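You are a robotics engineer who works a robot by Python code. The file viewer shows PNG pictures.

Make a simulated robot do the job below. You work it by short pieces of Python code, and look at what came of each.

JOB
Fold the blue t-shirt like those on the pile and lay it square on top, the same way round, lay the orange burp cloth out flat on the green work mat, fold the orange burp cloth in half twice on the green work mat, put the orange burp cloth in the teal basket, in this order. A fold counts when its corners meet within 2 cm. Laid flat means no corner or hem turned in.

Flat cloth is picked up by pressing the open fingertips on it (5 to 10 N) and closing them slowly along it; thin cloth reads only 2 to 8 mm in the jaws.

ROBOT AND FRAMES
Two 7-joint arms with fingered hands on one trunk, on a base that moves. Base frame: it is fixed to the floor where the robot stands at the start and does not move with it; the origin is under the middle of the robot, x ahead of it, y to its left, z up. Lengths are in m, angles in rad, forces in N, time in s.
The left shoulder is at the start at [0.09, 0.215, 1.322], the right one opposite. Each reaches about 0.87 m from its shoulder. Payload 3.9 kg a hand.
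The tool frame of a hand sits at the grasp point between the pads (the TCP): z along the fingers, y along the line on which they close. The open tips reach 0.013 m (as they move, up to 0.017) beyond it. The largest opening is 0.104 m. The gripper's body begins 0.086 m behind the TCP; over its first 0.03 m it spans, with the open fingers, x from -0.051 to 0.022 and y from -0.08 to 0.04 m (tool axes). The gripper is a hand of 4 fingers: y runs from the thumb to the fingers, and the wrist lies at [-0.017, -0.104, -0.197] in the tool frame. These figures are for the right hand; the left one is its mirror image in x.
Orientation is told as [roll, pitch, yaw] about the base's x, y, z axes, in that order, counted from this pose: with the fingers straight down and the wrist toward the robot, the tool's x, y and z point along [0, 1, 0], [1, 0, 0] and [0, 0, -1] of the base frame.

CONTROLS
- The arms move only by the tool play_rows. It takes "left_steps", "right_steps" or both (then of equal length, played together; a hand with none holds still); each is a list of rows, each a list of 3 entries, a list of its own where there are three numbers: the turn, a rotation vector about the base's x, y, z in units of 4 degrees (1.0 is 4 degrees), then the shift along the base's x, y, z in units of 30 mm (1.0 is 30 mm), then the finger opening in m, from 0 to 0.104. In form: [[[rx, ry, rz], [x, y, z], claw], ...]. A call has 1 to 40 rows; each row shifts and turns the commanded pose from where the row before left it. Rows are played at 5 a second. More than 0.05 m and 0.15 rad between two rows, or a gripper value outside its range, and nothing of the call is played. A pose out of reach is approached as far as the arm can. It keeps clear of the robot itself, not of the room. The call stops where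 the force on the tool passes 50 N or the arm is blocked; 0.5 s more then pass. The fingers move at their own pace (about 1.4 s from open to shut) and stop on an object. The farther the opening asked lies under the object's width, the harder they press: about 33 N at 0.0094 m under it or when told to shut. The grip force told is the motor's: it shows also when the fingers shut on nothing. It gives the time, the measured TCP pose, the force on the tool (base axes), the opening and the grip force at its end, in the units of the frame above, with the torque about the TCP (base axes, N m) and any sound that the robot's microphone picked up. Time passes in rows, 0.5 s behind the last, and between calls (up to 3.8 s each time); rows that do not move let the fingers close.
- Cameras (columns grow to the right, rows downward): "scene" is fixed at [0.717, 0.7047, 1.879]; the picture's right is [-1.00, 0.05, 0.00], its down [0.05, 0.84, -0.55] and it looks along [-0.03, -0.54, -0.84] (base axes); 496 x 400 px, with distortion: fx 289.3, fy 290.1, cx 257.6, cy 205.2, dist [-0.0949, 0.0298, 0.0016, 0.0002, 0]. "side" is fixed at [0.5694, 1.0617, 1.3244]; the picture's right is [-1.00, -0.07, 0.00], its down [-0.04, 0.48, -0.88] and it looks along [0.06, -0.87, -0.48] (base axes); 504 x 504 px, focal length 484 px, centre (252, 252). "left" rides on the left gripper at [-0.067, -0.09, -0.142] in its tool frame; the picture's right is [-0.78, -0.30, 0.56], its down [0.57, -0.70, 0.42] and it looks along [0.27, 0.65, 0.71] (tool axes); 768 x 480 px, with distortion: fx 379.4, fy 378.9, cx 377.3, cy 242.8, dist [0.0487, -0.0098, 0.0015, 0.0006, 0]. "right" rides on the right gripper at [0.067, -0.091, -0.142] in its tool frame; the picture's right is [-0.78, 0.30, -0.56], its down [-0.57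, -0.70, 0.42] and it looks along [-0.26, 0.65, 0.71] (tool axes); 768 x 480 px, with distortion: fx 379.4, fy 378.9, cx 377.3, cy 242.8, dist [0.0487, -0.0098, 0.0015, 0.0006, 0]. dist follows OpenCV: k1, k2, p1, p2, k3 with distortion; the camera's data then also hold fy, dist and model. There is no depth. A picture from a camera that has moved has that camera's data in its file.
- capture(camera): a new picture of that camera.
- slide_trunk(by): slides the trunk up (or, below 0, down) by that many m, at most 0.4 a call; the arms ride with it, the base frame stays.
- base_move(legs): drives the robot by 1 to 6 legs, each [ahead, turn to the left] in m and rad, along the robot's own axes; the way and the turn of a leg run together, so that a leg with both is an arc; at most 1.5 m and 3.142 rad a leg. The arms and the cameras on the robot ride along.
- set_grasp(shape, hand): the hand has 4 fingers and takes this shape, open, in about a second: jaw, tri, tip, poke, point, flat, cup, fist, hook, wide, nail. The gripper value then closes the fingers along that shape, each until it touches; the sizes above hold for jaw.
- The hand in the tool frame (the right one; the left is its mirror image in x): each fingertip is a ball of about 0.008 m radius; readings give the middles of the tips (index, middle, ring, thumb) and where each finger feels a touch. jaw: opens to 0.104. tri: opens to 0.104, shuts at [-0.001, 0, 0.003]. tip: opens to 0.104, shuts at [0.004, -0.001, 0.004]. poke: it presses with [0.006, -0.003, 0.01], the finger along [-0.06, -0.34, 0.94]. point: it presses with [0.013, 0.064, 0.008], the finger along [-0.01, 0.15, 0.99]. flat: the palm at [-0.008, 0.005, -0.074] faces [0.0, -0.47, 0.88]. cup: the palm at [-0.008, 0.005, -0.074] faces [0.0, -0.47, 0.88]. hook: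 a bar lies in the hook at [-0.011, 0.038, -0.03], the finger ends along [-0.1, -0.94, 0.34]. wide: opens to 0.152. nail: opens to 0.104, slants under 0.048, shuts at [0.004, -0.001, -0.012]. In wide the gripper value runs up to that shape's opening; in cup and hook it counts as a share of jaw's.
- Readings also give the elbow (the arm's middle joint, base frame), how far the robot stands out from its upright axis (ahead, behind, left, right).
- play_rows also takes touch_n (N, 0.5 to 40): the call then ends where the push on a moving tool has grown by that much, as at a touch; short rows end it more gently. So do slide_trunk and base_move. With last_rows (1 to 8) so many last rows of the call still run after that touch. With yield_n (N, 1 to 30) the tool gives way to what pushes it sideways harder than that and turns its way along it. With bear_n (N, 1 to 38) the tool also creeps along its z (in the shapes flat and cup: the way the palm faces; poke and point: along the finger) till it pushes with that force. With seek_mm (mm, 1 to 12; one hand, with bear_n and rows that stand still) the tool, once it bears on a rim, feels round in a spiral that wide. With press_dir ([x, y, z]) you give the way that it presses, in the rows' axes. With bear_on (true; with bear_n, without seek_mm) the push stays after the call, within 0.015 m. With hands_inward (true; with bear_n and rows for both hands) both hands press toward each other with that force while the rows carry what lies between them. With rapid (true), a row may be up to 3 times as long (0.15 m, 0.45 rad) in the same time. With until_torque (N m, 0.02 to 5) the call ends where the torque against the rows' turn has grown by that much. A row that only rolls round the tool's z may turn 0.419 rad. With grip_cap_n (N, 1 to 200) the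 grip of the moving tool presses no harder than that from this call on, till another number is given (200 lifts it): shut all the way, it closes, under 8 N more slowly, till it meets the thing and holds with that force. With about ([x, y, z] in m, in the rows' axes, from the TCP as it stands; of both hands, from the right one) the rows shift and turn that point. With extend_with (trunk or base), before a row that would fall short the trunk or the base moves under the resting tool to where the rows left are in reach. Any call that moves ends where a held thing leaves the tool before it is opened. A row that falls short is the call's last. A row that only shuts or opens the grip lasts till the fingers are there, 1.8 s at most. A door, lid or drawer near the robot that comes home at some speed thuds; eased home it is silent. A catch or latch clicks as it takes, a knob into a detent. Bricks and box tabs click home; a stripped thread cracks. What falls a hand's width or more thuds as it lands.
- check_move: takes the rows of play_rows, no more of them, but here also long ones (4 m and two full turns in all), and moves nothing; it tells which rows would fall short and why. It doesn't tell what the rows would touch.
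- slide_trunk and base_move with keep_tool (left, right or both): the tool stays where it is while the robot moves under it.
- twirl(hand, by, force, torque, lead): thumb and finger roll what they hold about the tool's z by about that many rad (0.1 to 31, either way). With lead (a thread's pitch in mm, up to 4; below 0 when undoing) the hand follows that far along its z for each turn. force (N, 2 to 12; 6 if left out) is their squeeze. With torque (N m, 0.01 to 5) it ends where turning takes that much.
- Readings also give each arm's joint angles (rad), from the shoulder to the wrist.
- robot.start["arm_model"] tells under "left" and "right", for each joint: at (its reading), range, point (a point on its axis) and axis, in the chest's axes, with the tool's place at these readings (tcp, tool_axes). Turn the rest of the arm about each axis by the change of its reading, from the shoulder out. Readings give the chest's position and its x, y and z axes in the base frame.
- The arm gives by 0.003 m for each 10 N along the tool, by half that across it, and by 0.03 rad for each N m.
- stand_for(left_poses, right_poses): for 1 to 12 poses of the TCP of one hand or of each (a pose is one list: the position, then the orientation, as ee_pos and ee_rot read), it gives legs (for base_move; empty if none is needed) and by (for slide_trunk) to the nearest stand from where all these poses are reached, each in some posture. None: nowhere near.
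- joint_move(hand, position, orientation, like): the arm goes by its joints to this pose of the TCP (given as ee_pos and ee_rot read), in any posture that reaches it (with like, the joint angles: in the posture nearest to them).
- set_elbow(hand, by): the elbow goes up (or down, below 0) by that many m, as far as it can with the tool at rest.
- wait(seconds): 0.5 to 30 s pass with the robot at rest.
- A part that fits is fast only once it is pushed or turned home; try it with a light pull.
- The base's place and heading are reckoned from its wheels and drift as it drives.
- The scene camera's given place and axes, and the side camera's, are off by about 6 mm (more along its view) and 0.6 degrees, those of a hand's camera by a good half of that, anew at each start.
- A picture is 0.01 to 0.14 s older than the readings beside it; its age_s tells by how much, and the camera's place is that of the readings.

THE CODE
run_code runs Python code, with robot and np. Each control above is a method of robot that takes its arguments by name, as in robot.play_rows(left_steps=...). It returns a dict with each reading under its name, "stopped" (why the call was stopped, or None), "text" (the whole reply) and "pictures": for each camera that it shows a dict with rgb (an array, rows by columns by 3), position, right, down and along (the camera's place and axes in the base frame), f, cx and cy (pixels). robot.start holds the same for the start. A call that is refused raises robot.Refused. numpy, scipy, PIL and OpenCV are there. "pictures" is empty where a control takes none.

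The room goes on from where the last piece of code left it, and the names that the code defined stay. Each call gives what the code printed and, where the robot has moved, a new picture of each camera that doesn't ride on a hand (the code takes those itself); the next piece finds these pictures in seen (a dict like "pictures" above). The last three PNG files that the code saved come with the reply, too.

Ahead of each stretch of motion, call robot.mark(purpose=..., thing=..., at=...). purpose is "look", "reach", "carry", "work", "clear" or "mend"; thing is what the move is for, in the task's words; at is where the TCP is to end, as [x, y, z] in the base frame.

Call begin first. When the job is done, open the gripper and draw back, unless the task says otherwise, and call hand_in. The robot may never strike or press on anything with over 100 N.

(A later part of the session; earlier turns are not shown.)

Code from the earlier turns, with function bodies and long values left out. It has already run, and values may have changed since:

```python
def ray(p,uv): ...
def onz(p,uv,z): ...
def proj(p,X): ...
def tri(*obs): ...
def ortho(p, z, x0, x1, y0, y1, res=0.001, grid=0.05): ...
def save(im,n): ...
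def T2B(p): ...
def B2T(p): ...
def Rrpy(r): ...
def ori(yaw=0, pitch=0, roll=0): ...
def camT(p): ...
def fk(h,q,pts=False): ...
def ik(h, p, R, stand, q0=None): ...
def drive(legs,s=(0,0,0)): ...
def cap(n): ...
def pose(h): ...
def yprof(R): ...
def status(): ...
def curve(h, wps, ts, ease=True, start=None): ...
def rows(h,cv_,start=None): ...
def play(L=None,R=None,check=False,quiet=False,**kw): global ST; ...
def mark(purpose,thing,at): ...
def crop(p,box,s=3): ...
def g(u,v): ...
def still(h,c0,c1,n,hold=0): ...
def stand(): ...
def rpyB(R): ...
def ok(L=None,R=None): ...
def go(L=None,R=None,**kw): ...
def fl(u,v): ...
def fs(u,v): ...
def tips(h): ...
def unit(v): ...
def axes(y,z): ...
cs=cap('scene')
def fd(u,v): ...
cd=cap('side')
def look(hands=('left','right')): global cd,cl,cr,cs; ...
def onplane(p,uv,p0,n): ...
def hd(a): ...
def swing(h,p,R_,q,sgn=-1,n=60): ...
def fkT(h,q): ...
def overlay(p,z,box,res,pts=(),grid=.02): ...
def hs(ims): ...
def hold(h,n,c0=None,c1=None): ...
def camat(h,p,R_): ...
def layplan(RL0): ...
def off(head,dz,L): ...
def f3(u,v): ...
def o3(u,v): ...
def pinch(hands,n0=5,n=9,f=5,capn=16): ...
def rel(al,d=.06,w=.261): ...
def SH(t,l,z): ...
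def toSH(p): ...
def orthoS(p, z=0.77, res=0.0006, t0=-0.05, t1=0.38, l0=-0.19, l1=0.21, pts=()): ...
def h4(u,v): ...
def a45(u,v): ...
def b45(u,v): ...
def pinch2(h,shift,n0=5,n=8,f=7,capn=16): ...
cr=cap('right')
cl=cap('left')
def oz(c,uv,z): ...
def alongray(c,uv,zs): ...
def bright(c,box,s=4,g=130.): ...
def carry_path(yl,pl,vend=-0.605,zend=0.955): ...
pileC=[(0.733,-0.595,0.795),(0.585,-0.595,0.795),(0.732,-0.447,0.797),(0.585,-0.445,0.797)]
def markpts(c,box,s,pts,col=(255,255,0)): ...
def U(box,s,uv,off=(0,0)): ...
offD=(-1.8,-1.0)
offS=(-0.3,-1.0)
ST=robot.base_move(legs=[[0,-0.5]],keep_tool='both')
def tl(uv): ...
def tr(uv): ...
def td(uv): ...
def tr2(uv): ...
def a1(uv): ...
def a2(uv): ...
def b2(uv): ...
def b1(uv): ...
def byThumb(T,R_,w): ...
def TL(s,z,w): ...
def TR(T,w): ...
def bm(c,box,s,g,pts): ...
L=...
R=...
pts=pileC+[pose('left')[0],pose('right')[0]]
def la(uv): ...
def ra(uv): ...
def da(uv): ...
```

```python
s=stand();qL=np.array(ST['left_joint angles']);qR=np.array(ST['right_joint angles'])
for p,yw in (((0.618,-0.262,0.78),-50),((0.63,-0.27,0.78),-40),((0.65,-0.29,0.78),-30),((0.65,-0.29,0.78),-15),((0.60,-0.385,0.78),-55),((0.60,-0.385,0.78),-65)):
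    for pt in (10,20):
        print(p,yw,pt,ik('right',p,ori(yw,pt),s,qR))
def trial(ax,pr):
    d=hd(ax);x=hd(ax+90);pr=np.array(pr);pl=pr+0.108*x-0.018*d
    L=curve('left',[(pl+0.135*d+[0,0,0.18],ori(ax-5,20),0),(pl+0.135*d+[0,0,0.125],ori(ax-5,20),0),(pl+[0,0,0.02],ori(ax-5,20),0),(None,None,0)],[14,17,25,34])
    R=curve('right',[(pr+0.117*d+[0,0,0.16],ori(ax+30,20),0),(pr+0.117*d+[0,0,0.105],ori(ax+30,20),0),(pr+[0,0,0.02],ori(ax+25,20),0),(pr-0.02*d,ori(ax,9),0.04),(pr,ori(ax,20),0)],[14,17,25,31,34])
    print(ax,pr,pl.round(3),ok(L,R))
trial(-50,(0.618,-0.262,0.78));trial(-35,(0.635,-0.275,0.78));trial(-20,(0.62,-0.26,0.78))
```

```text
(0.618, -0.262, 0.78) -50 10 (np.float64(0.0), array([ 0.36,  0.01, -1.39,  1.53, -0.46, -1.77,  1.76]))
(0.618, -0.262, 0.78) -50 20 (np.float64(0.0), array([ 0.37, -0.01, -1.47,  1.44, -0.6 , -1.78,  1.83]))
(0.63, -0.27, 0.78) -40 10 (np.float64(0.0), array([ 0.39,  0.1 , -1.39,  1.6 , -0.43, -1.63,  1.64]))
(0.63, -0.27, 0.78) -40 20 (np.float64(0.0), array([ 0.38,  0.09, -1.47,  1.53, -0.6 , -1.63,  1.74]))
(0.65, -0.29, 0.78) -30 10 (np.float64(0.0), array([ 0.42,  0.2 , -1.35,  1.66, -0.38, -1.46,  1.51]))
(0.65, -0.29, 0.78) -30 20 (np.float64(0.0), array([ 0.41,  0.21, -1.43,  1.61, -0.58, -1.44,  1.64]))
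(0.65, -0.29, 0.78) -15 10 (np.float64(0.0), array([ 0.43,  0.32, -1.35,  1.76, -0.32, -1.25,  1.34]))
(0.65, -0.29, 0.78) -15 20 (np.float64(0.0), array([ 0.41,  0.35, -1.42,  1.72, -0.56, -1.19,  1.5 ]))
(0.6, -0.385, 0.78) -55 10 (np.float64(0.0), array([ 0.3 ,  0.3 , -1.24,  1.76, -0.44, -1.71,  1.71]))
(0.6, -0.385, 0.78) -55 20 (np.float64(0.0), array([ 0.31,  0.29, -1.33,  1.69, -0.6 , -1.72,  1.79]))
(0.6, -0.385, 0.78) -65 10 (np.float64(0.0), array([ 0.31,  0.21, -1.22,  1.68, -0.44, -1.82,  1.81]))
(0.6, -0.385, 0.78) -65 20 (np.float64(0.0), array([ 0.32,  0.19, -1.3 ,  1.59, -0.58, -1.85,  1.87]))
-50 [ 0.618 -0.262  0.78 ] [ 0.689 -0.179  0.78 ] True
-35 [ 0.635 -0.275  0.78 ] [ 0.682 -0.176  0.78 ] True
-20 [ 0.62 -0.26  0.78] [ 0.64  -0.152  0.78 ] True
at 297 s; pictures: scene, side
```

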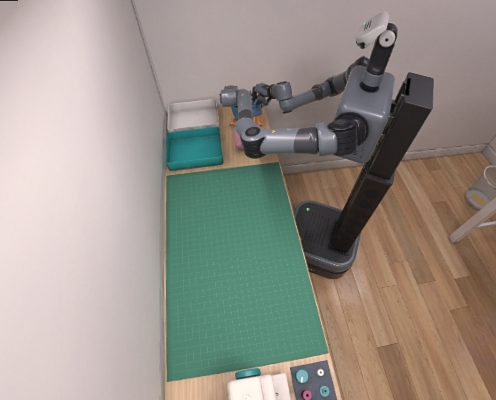

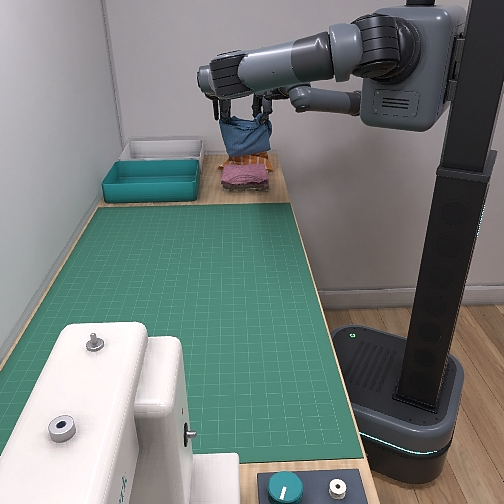

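```python
mark('mend','blue t-shirt',(0.611,-0.470,0.832))
L=curve('left',[((0.718,-0.598,0.938),ori(-95,20),0),((0.718,-0.592,0.925),ori(-95,20),0),((0.717,-0.545,0.912),ori(-96,22),0),((0.716,-0.487,0.875),ori(-98,26),0),((0.716,-0.461,0.846),ori(-100,30),0),((0.716,-0.459,0.832),ori(-100,32),0)],[4,7,11,16,20,23])
R=curve('right',[((0.613,-0.574,0.922),ori(-58,20),0),((0.613,-0.570,0.909),ori(-58,20),0),((0.612,-0.540,0.899),ori(-58,22),0),((0.611,-0.495,0.868),ori(-57,26),0),((0.611,-0.473,0.844),ori(-56,30),0),((0.611,-0.471,0.832),ori(-55,32),0)],[4,7,11,16,20,23])
go(L,R)
look()
save(hs([bright(cl,(300,80,768,480),1.7,170),bright(cr,(60,80,528,480),1.7,170)]),'a.png')
pts=pileC+[pose('left')[0],pose('right')[0]]
save(hs([markpts(cd,(210,120,280,200),10,pts),markpts(cs,(222,100,277,157),14,pts)]),'c.png')
```

```text
t 302.6 stopped None
left [ 0.7134 -0.4571  0.833 ] ypr [-100.    31.5    0.4] F [-0.8  0.7  0. ] w 0.0002 gf 16.4 elb [0.65 0.04 1.06] q [0.689, 0.798, -0.998, 1.635, 1.967, -0.401, -1.045]
right [ 0.6105 -0.4705  0.8315] ypr [-55.3  31.7   0.6] F [ 0.3  0.3 -0.5] w 0.003 gf 16.3 elb [ 0.22 -0.54  0.97] q [0.36, 0.483, -1.279, 1.801, -0.696, -1.696, 1.78]
at 304 s; pictures: scene, side, a.png, c.png
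```

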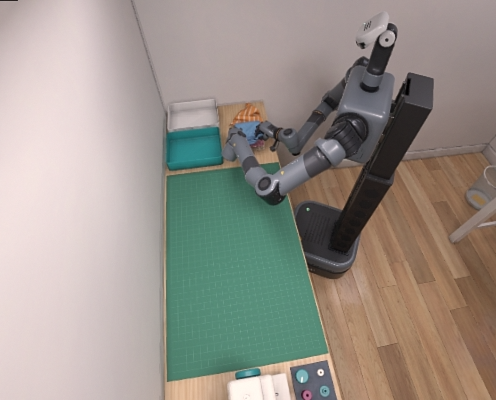

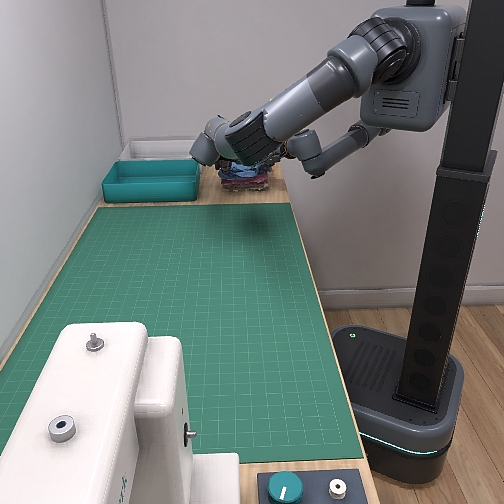

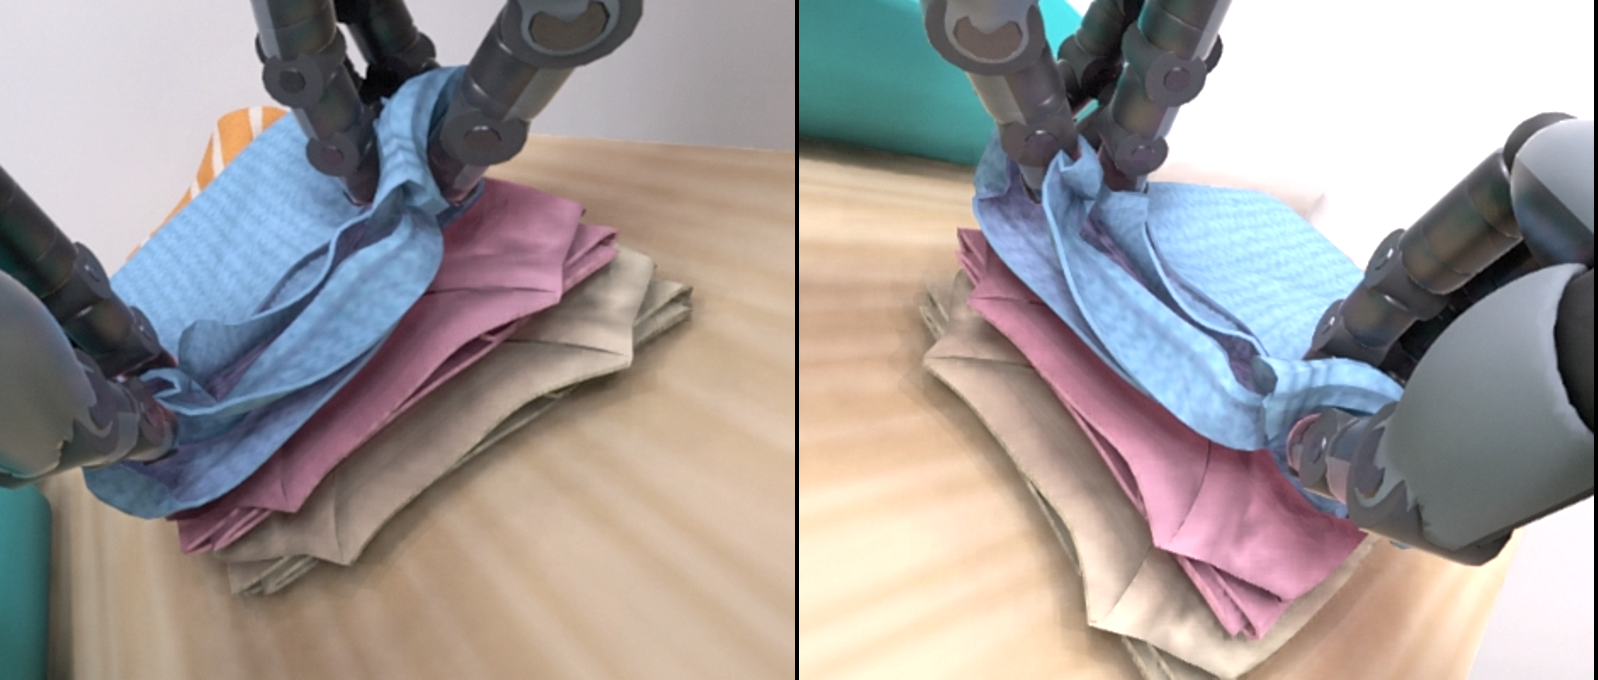

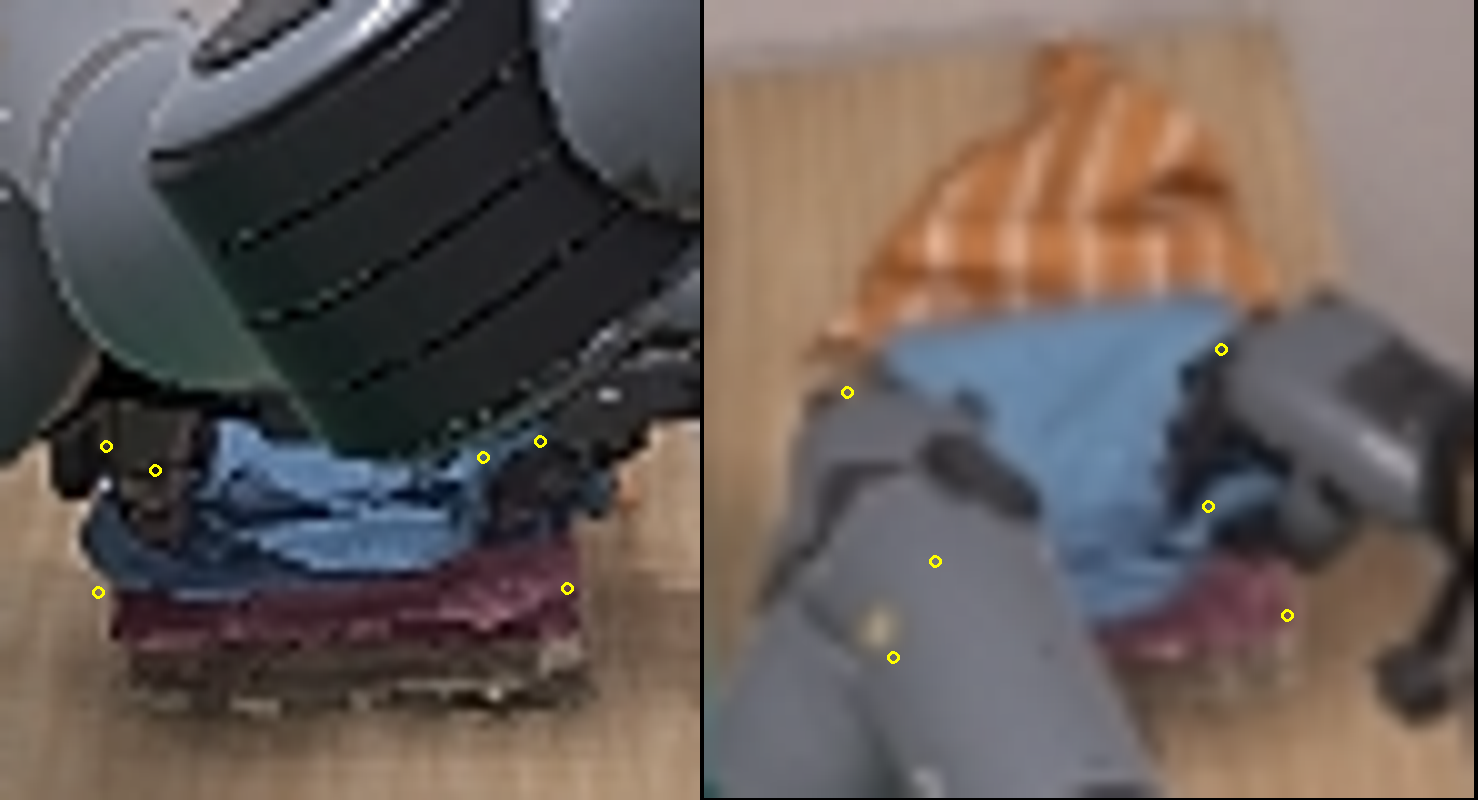

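```python
for uv in ((885,345),(1040,312),(1230,293)):
    print([oz(cs,U((222,100),14,(uv[0]-704,uv[1]),offS),z).round(3).tolist() for z in (0.815,0.825,0.835)])
# reference: earlier picture in which the fold was measured at v=-0.56..-0.57
print(tri((cl,U((300,80),1.7,(288,114))),(cs,U((222,100),14,(1230-704,295),offS))))
print(tri((cr,U((60,80),1.7,(1275-799,197))),(cs,U((222,100),14,(885-704,347),offS))))
save(hs([overlay(cs,0.825,(0.54,0.78,-0.64,-0.40),0.0004)]),'a.png')
```

```text
[[0.718, -0.605, 0.815], [0.718, -0.593, 0.825], [0.719, -0.582, 0.835]]
[[0.655, -0.614, 0.815], [0.657, -0.602, 0.825], [0.658, -0.591, 0.835]]
[[0.58, -0.613, 0.815], [0.582, -0.601, 0.825], [0.584, -0.589, 0.835]]
(array([ 0.5927, -0.5942,  0.8329]), [array([10.8, -6.4]), array([-1.7, -0.2])])
(array([ 0.721 , -0.5807,  0.8313]), [array([ 4.2, -0. ]), array([-0.3,  0.6])])
at 304 s; pictures: a.png
```

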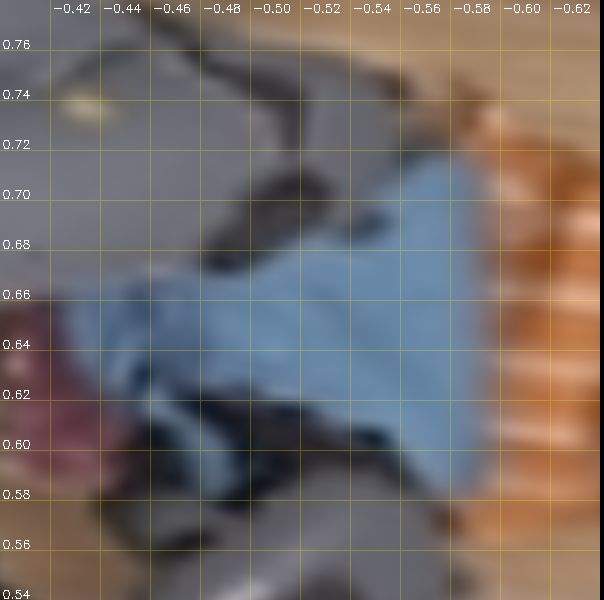

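```python
def TT(T,yw,pt,w): R_=ori(yw,pt);return (byThumb(T,R_,w),R_,w)
tl0=tips('left')[3];tr0=tips('right')[3];print(tl0,tr0)
mark('clear','blue t-shirt',(0.575,-0.50,0.93))
L=curve('left',[TT(tl0+[0.003,0.026,0.002],-100,26,0.03),TT(tl0+[0.004,0.046,0.008],-100,20,0.032),TT(tl0+[0.004,0.058,0.04],-97,15,0.034),((0.722,-0.415,0.95),ori(-88,6),0.036)],[5,8,11,17])
R=curve('right',[TT(tr0+[-0.012,0.026,0.0],-56,28,0.03),TT(tr0+[-0.015,0.052,0.005],-57,22,0.032),TT(tr0+[-0.022,0.062,0.04],-52,17,0.034),((0.57,-0.46,0.935),ori(-40,8),0.04)],[5,8,11,17])
go(L,R)
look()
save(hs([cl['rgb'],cr['rgb']]),'a.png')
save(bright(cl,(390,130,700,400),4,190),'b.png')
save(hs([overlay(cl,0.82,(0.56,0.76,-0.63,-0.40),0.0004),overlay(cr,0.82,(0.56,0.76,-0.63,-0.40),0.0004),markpts(cd,(210,135,280,200),7.7,[])[:500]]),'c.png')
```

```text
[ 0.7161 -0.4493  0.824 ] [ 0.6061 -0.4623  0.8234]
t 308.0 stopped None
left [ 0.7243 -0.4148  0.9487] ypr [-87.8   6.4  -0.1] F [-0.7  0.5 -0.5] w 0.0354 gf 0.0 elb [0.69 0.05 1.2 ] q [1.194, 1.112, -1.374, 2.028, 1.225, -0.592, 0.279]
right [ 0.5695 -0.4604  0.9341] ypr [-40.    8.   -0.3] F [-1.   0.7  0.4] w 0.0385 gf 0.1 elb [ 0.2  -0.57  0.98] q [0.307, 0.599, -0.955, 2.353, -0.173, -1.773, 1.257]
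at 308 s; pictures: scene, side, a.png, b.png, c.png
```

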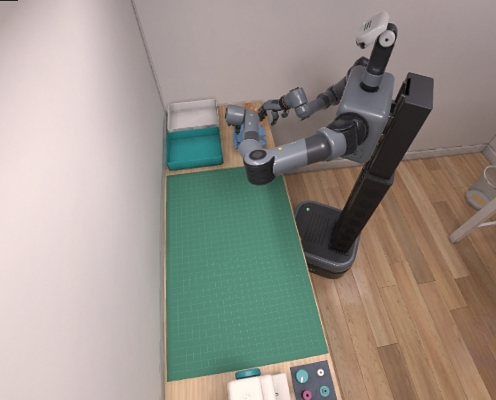

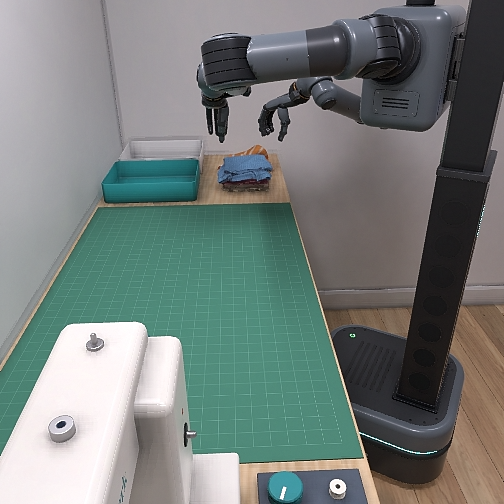

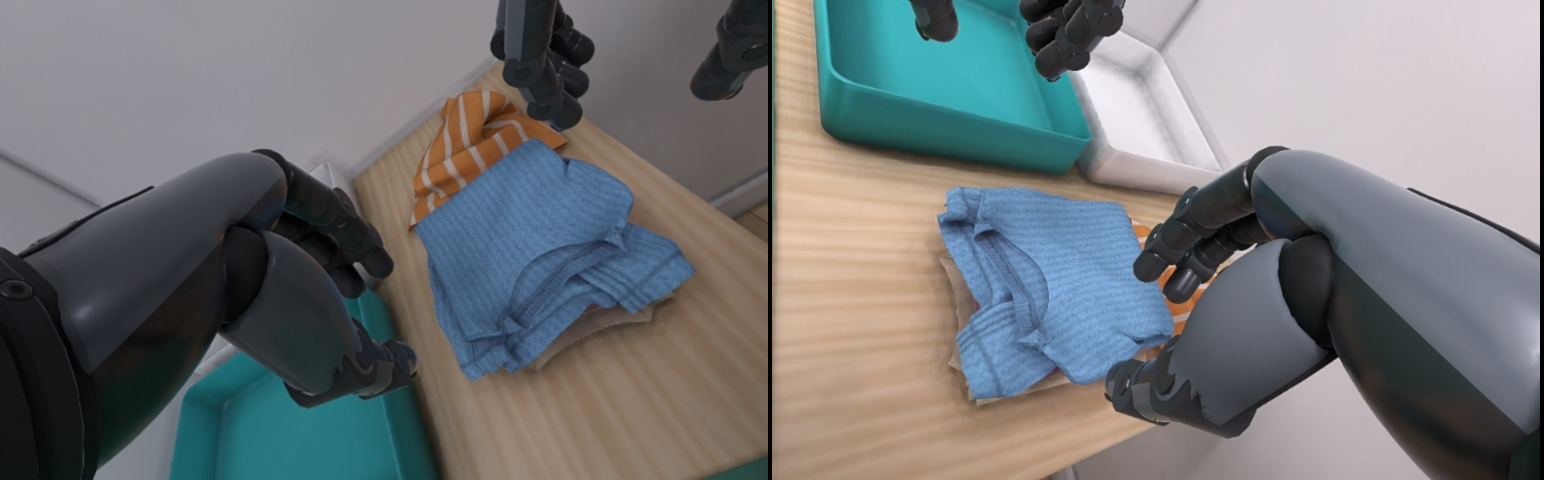

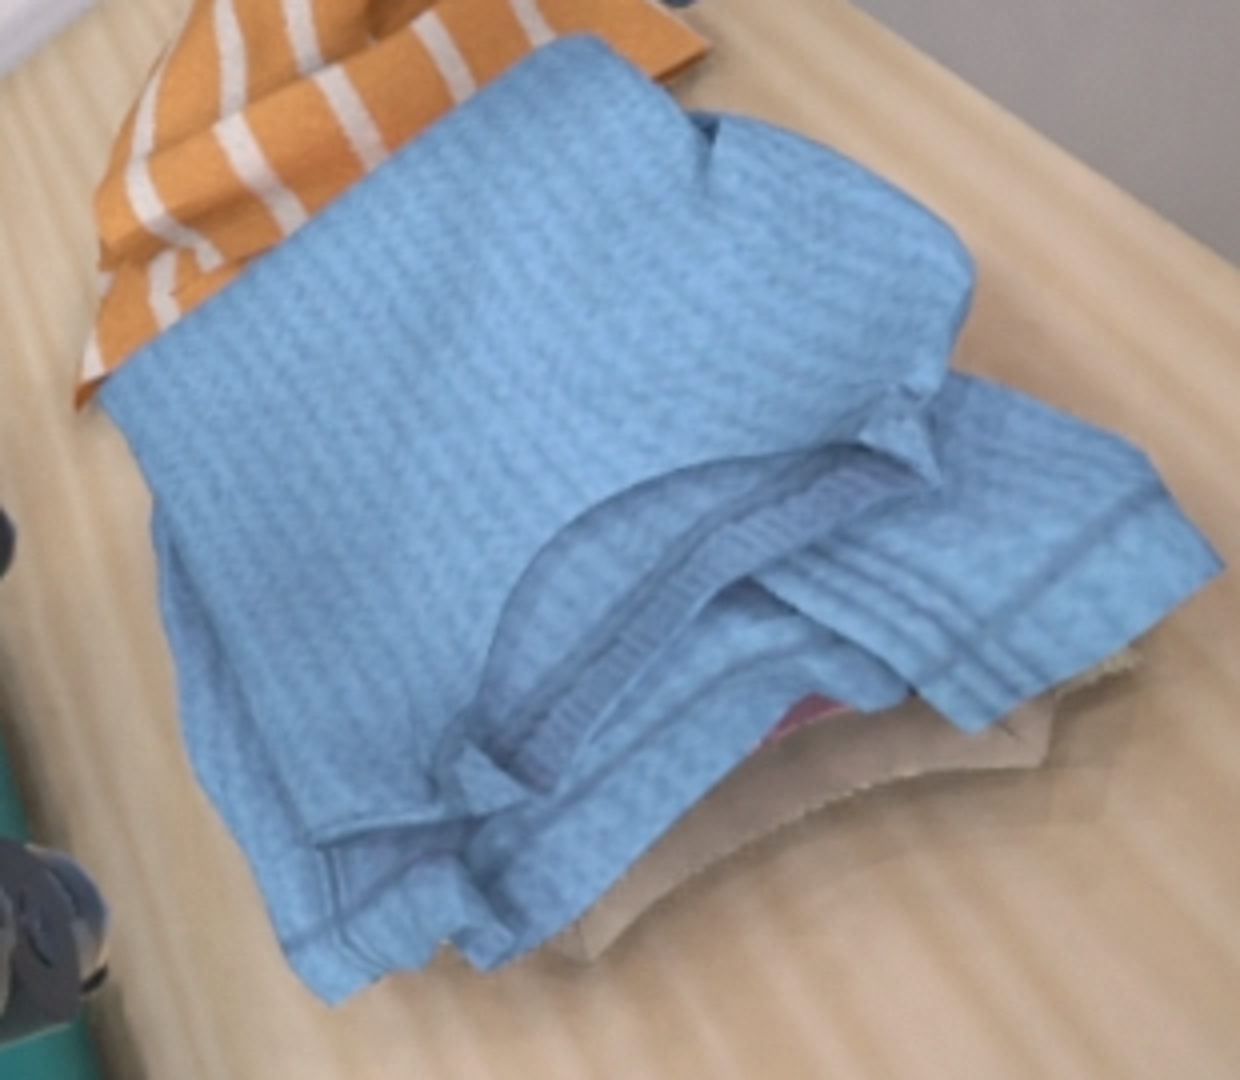

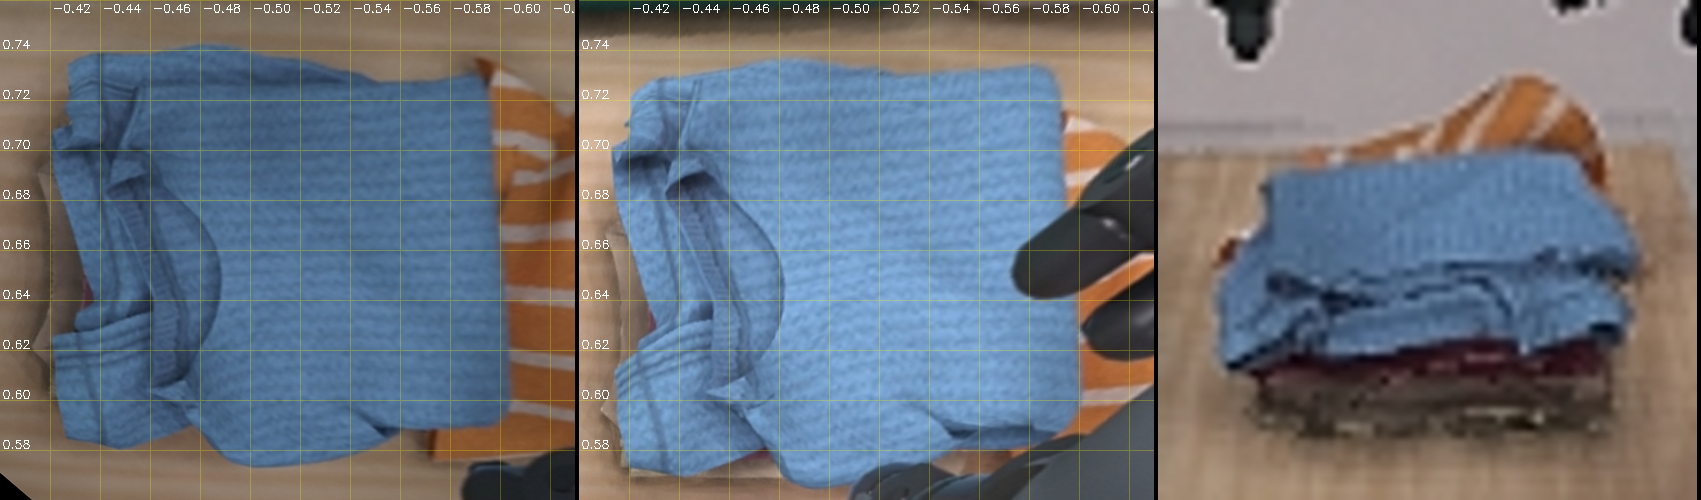

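```python
save(bright(cr,(150,170,420,410),4.5,210),'a.png')
clS,crS=cl,cr
save(bright(cl,(570,150,710,290),7,170),'b.png')
```

```text
at 308 s; pictures: a.png, b.png
```

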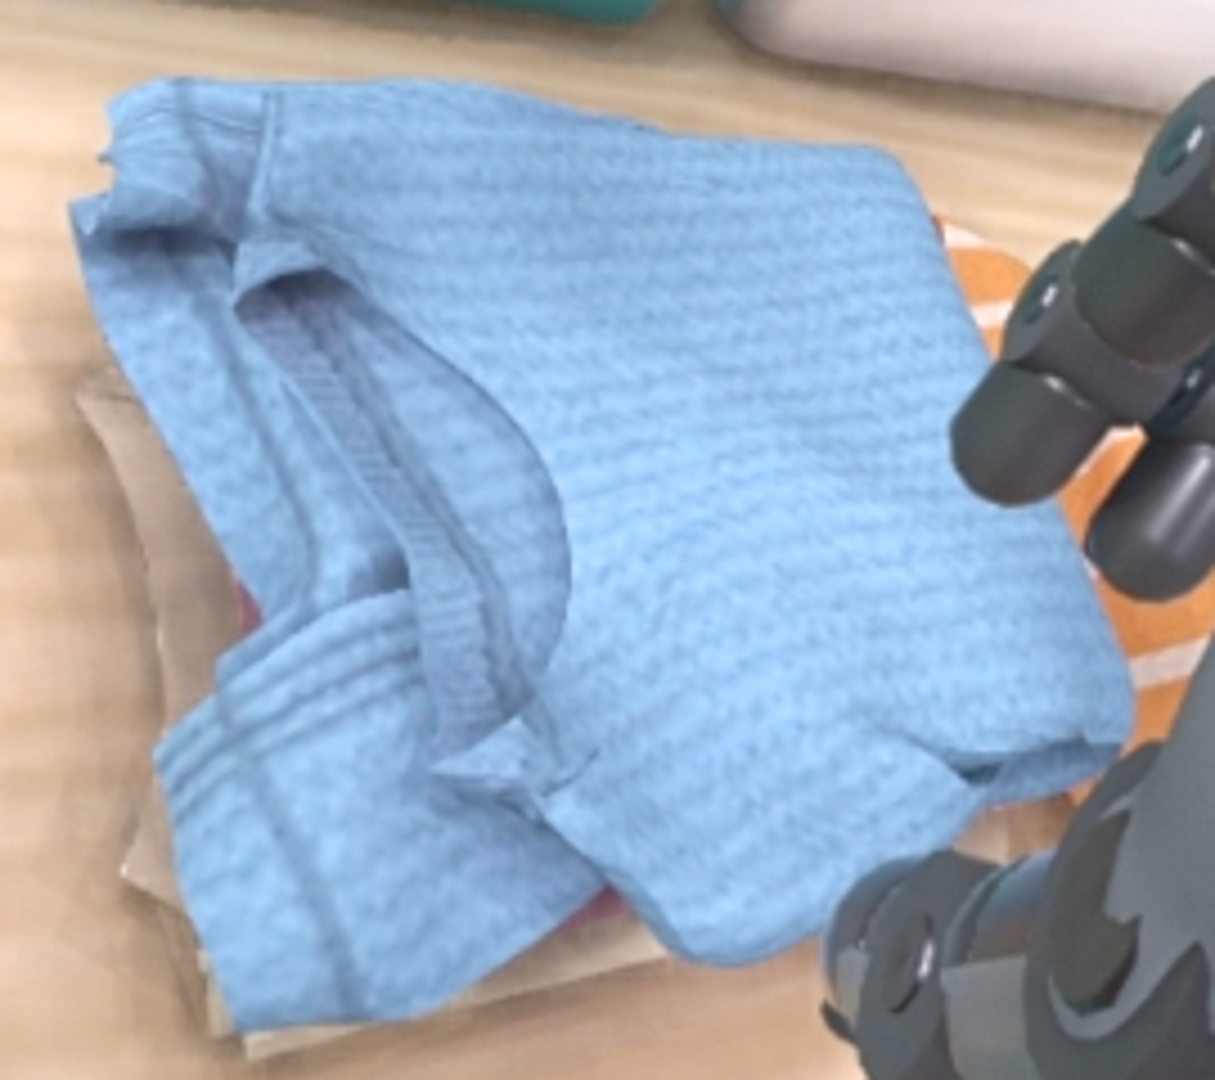

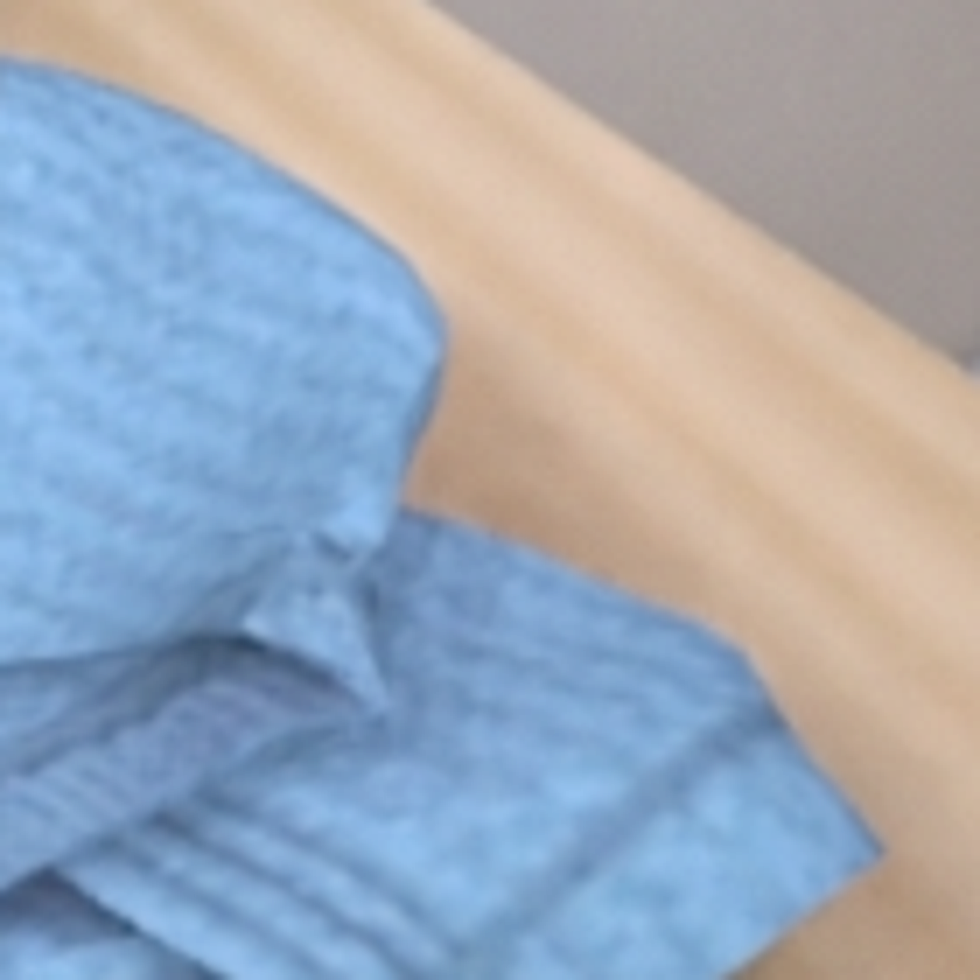

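```python
def a1(uv): return (clS,U((390,130),4,uv))
def b1(uv): return (crS,U((150,170),4.5,uv))
for nm,a,b in (('near neck',(940,490),(432,770)),('kink',(925,398),(540,803)),('A',(975,275),(715,965)),('far neck',(540,795),(236,305)),('far sh',(315,838),(270,95)),('hem near corner',(1225,567),(235,1030)),('flap corner',(975,733),(155,750)),('far curl',(485,970),(72,205)),('hem far corner',(333,1005),(110,100)),('pleat',(715,120),(975,785)),('fold far',(100,398),(885,152)),('fold near',(590,35),(1128,730))):
    print(nm,tri(a1(a),b1(b)))
```

```text
near neck (array([ 0.6043, -0.4546,  0.8195]), [array([4.1, 3.6]), array([ 4.7, -2.1])])
kink (array([ 0.5963, -0.4696,  0.8209]), [array([4.1, 3.6]), array([ 4.7, -2.3])])
A (array([ 0.5697, -0.5045,  0.7969]), [array([1.4, 1.3]), array([ 1.6, -0.8])])
far neck (array([ 0.6836, -0.4377,  0.8227]), [array([4.1, 4.5]), array([ 5.4, -1.8])])
far sh (array([ 0.7206, -0.446 ,  0.8311]), [array([3.5, 4.3]), array([ 5. , -1.6])])
hem near corner (array([ 0.5788, -0.431 ,  0.7987]), [array([7.2, 5.1]), array([ 7.3, -3.8])])
flap corner (array([ 0.6215, -0.4262,  0.7958]), [array([5.8, 5. ]), array([ 6.6, -2.8])])
far curl (array([ 0.7074, -0.4195,  0.8134]), [array([4.2, 5. ]), array([ 5.9, -1.7])])
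hem far corner (array([ 0.7382, -0.4309,  0.8025]), [array([3.3, 4.3]), array([ 4.9, -1.3])])
pleat (array([ 0.5857, -0.5539,  0.8183]), [array([1.2, 1.3]), array([ 1.6, -0.8])])
fold far (array([ 0.7273, -0.5798,  0.8276]), [array([0.7, 0.9]), array([ 1. , -0.4])])
fold near (array([ 0.5902, -0.5969,  0.8189]), [array([0.8, 1. ]), array([ 1.2, -0.6])])
at 308 s; pictures: none, as the robot has not moved
```

```python
def byTwo(T,F):
    # hand pose from thumb tip T and the middle of index/middle tips F
    T=np.array(T,float);F=np.array(F,float);D=F-T;sep=np.linalg.norm(D);w=max(0,sep-0.017)
    yw=np.degrees(np.arctan2(D[1],D[0]));pt=np.degrees(np.arcsin((D[2]+0.0015)/sep))
    return TT(T,yw,pt,w)
T0=np.array([0.609,-0.437,0.800])
mark('mend','blue t-shirt',byTwo(T0,(0.602,-0.511,0.823))[0])
L=curve('left',[((0.66,-0.44,0.925),ori(-92,12),0.05),byTwo(T0+[0,0.003,0.04],(0.602,-0.509,0.866)),byTwo(T0,(0.602,-0.511,0.824))],[6,12,17])
R=curve('right',[((0.535,-0.56,0.935),ori(-32,8),0.04),((0.535,-0.63,0.925),ori(-25,8),0.04),(None,None,None)],[6,12,17])
go(L,R)
look();print(tips('left'))
save(hs([cl['rgb'],cr['rgb']]),'a.png')
save(bright(cr,(0,170,400,480),3,210),'b.png')
```

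```text
t 312.4 stopped None
left [ 0.6034 -0.4727  0.8232] ypr [-95.6  18.4  -0.1] F [-0.7  1.6 14.9] w 0.0617 gf 0.1 elb [0.64 0.03 1.06] q [0.749, 0.766, -1.36, 1.883, 0.518, -0.374, 0.456]
right [ 0.5345 -0.6298  0.9264] ypr [-24.9   8.3   0.2] F [ 0.2 -0.4 -0.8] w 0.0385 gf 0.0 elb [ 0.06 -0.62  1.06] q [-0.035, 1.079, -0.375, 2.349, 0.374, -1.086, 0.866]
['left_touch: [-, -, -, [0.0035, -0.0415, 0.0121]]']
[[ 0.5896 -0.5094  0.8319]
 [ 0.6101 -0.5121  0.8319]
 [ 0.6327 -0.5109  0.8349]
 [ 0.6065 -0.4374  0.8094]]
at 312 s; pictures: scene, side, a.png, b.png
```

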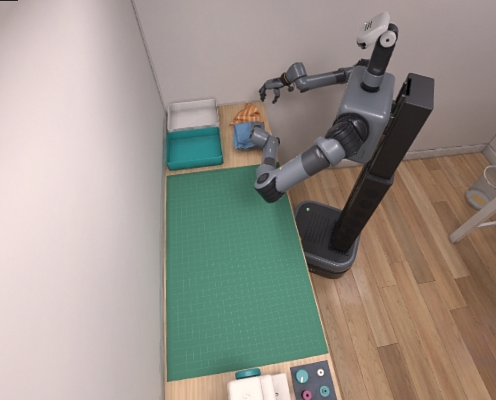

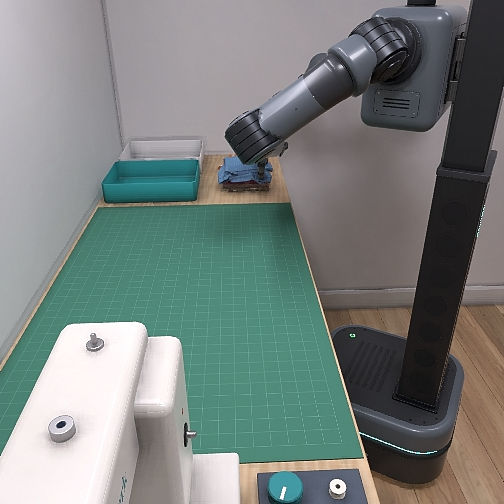

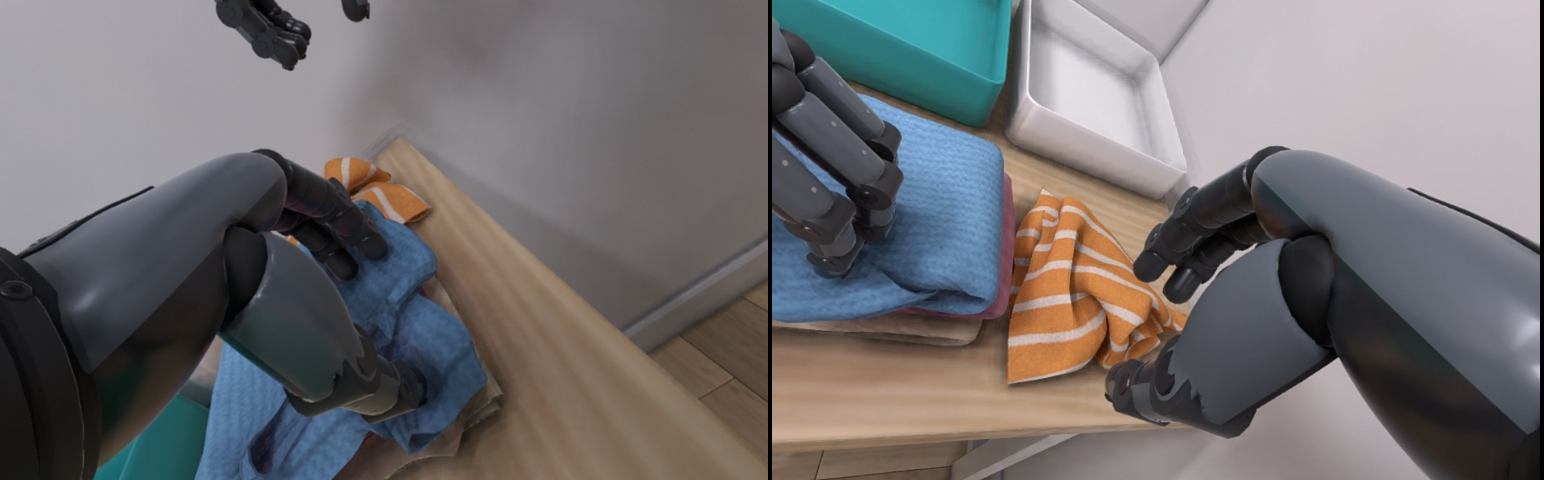

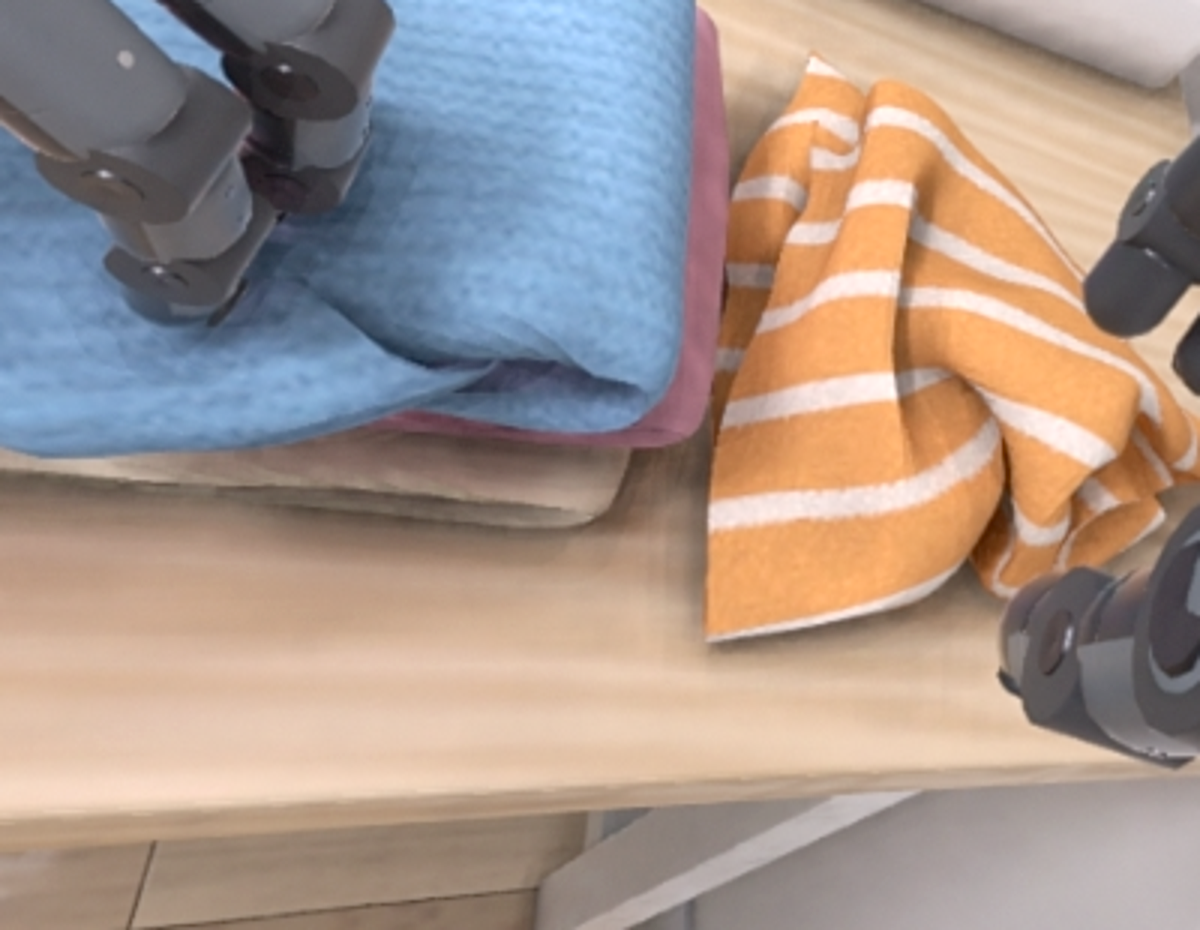

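```python
crB=cr
T1=np.array([0.6075,-0.4375,0.8150])
mark('mend','blue t-shirt',byTwo(T1,(0.607,-0.478,0.828))[0])
L=curve('left',[byTwo(T1,(0.600,-0.513,0.829)),byTwo(T1,(0.604,-0.495,0.8285)),byTwo(T1,(0.608,-0.478,0.828))],[3,7,11],ease=False)
go(L,None)
look();print(tips('left'))
save(hs([cl['rgb'],cr['rgb']]),'a.png')
save(hs([bright(crB,(0,70,300,400),2.5,210),bright(cr,(0,70,300,400),2.5,210)]),'b.png')
```

```text
t 315.1 stopped None
left [ 0.6082 -0.4577  0.8169] ypr [-89.2  20.5  -0.2] F [ 0.5 -1.   0.1] w 0.0222 gf 5.6 elb [0.61 0.05 1.03] q [0.565, 0.763, -1.246, 1.913, 0.316, -0.408, 0.545]
right [ 0.5351 -0.6301  0.925 ] ypr [-24.8   8.2   0.3] F [ 0.5 -0.5  0.7] w 0.0385 gf 0.0 elb [ 0.07 -0.62  1.06] q [-0.033, 1.079, -0.374, 2.351, 0.375, -1.087, 0.867]
[[ 0.6005 -0.4723  0.8205]
 [ 0.6201 -0.4764  0.8212]
 [ 0.6398 -0.4736  0.8226]
 [ 0.6069 -0.4507  0.8138]]
at 316 s; pictures: scene, side, a.png, b.png
```

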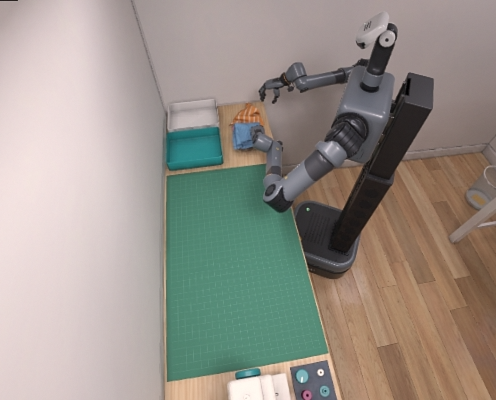

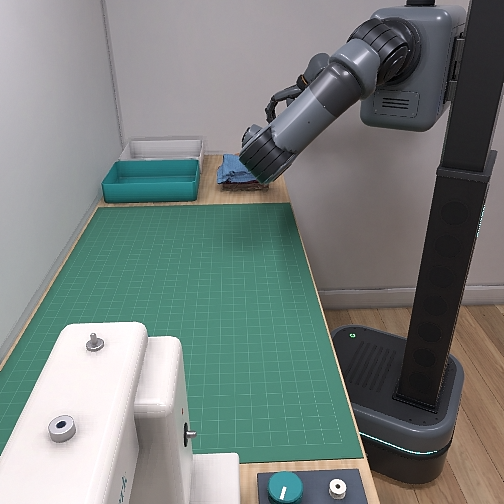

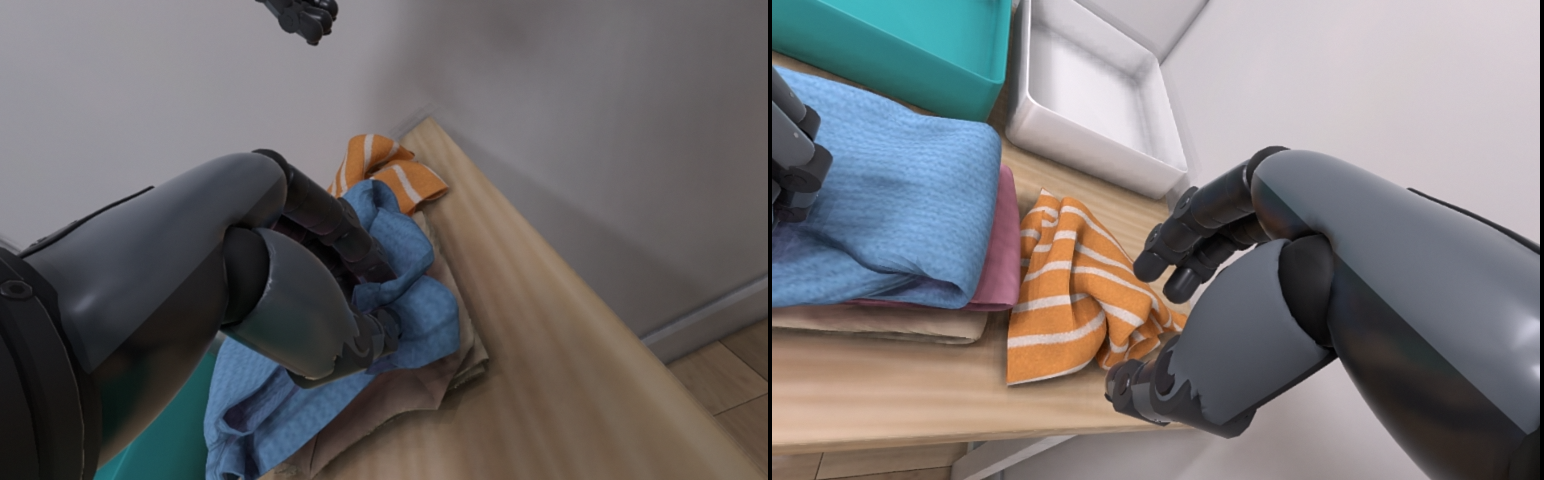

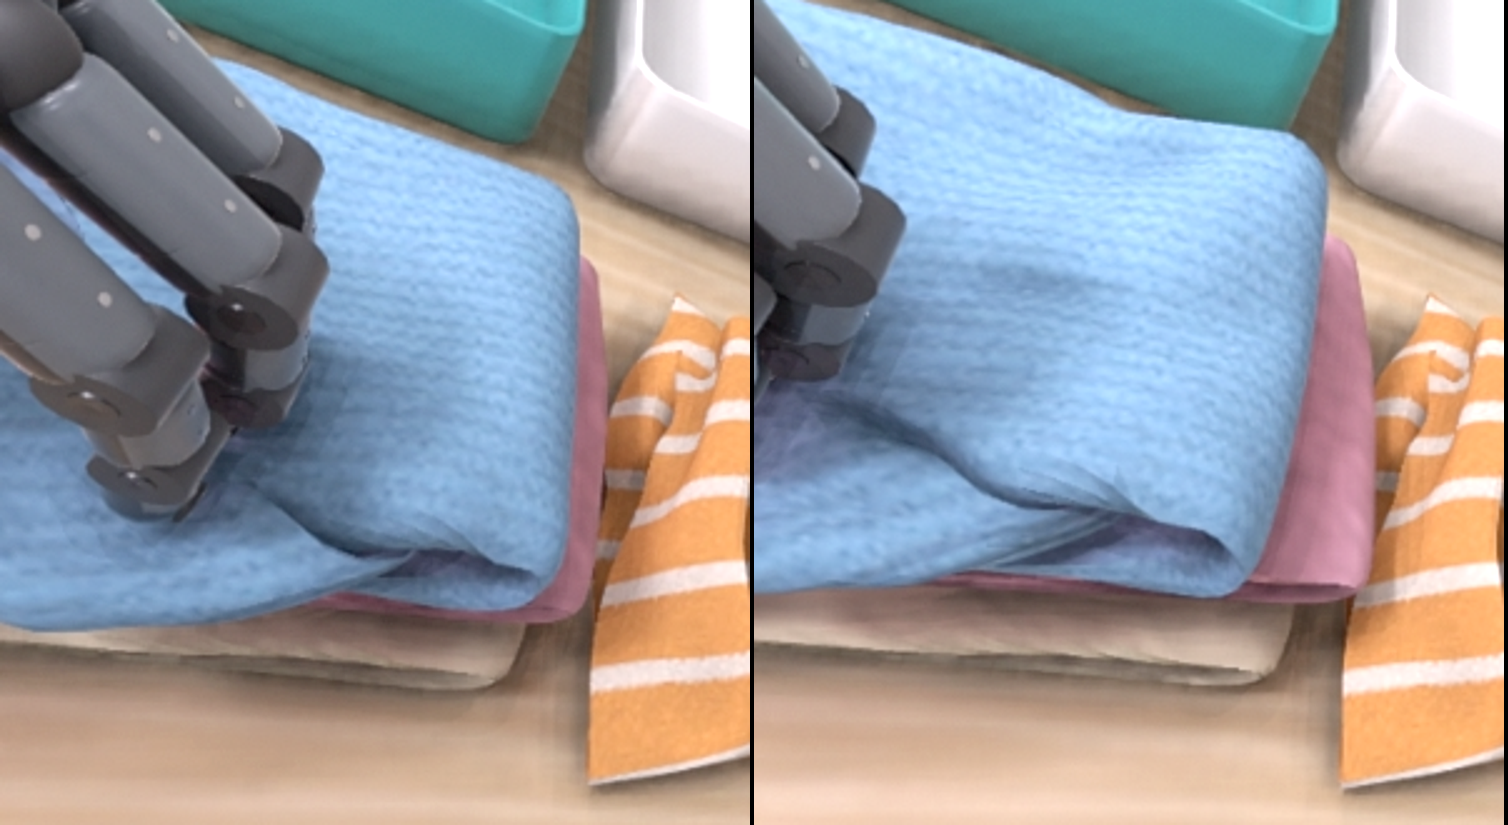

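```python
p,R_=pose('left')
mark('clear','blue t-shirt',(0.68,-0.46,0.95))
L=curve('left',[(p+[0,0.006,0.006],ori(-89,12),0.034),(p+[0,0.014,0.018],ori(-89,10),0.04),(p+[0.005,0.02,0.06],ori(-88,8),0.04),((0.69,-0.44,0.955),ori(-85,5),0.04)],[3,5,8,15])
go(L,None)
look()
save(hs([cl['rgb'],cr['rgb']]),'a.png')
save(bright(cl,(350,130,700,420),3.6,190),'b.png')
save(hs([overlay(cl,0.82,(0.55,0.77,-0.63,-0.39),0.0004),overlay(cr,0.82,(0.55,0.77,-0.63,-0.39),0.0004),markpts(cd,(210,135,280,200),8.5,[])[:550]]),'c.png')
```

```text
t 319.0 stopped None
left [ 0.6888 -0.4386  0.9545] ypr [-85.1   5.4   0.2] F [ 0.7 -0.5 -0.3] w 0.0384 gf 0.1 elb [0.68 0.03 1.16] q [1.061, 0.988, -1.22, 2.059, 1.021, -0.778, 0.443]
right [ 0.535  -0.6301  0.925 ] ypr [-24.8   8.2   0.3] F [0.5 0.  0.6] w 0.0385 gf 0.0 elb [ 0.06 -0.62  1.07] q [-0.035, 1.077, -0.377, 2.347, 0.37, -1.086, 0.867]
at 319 s; pictures: scene, side, a.png, b.png, c.png
```

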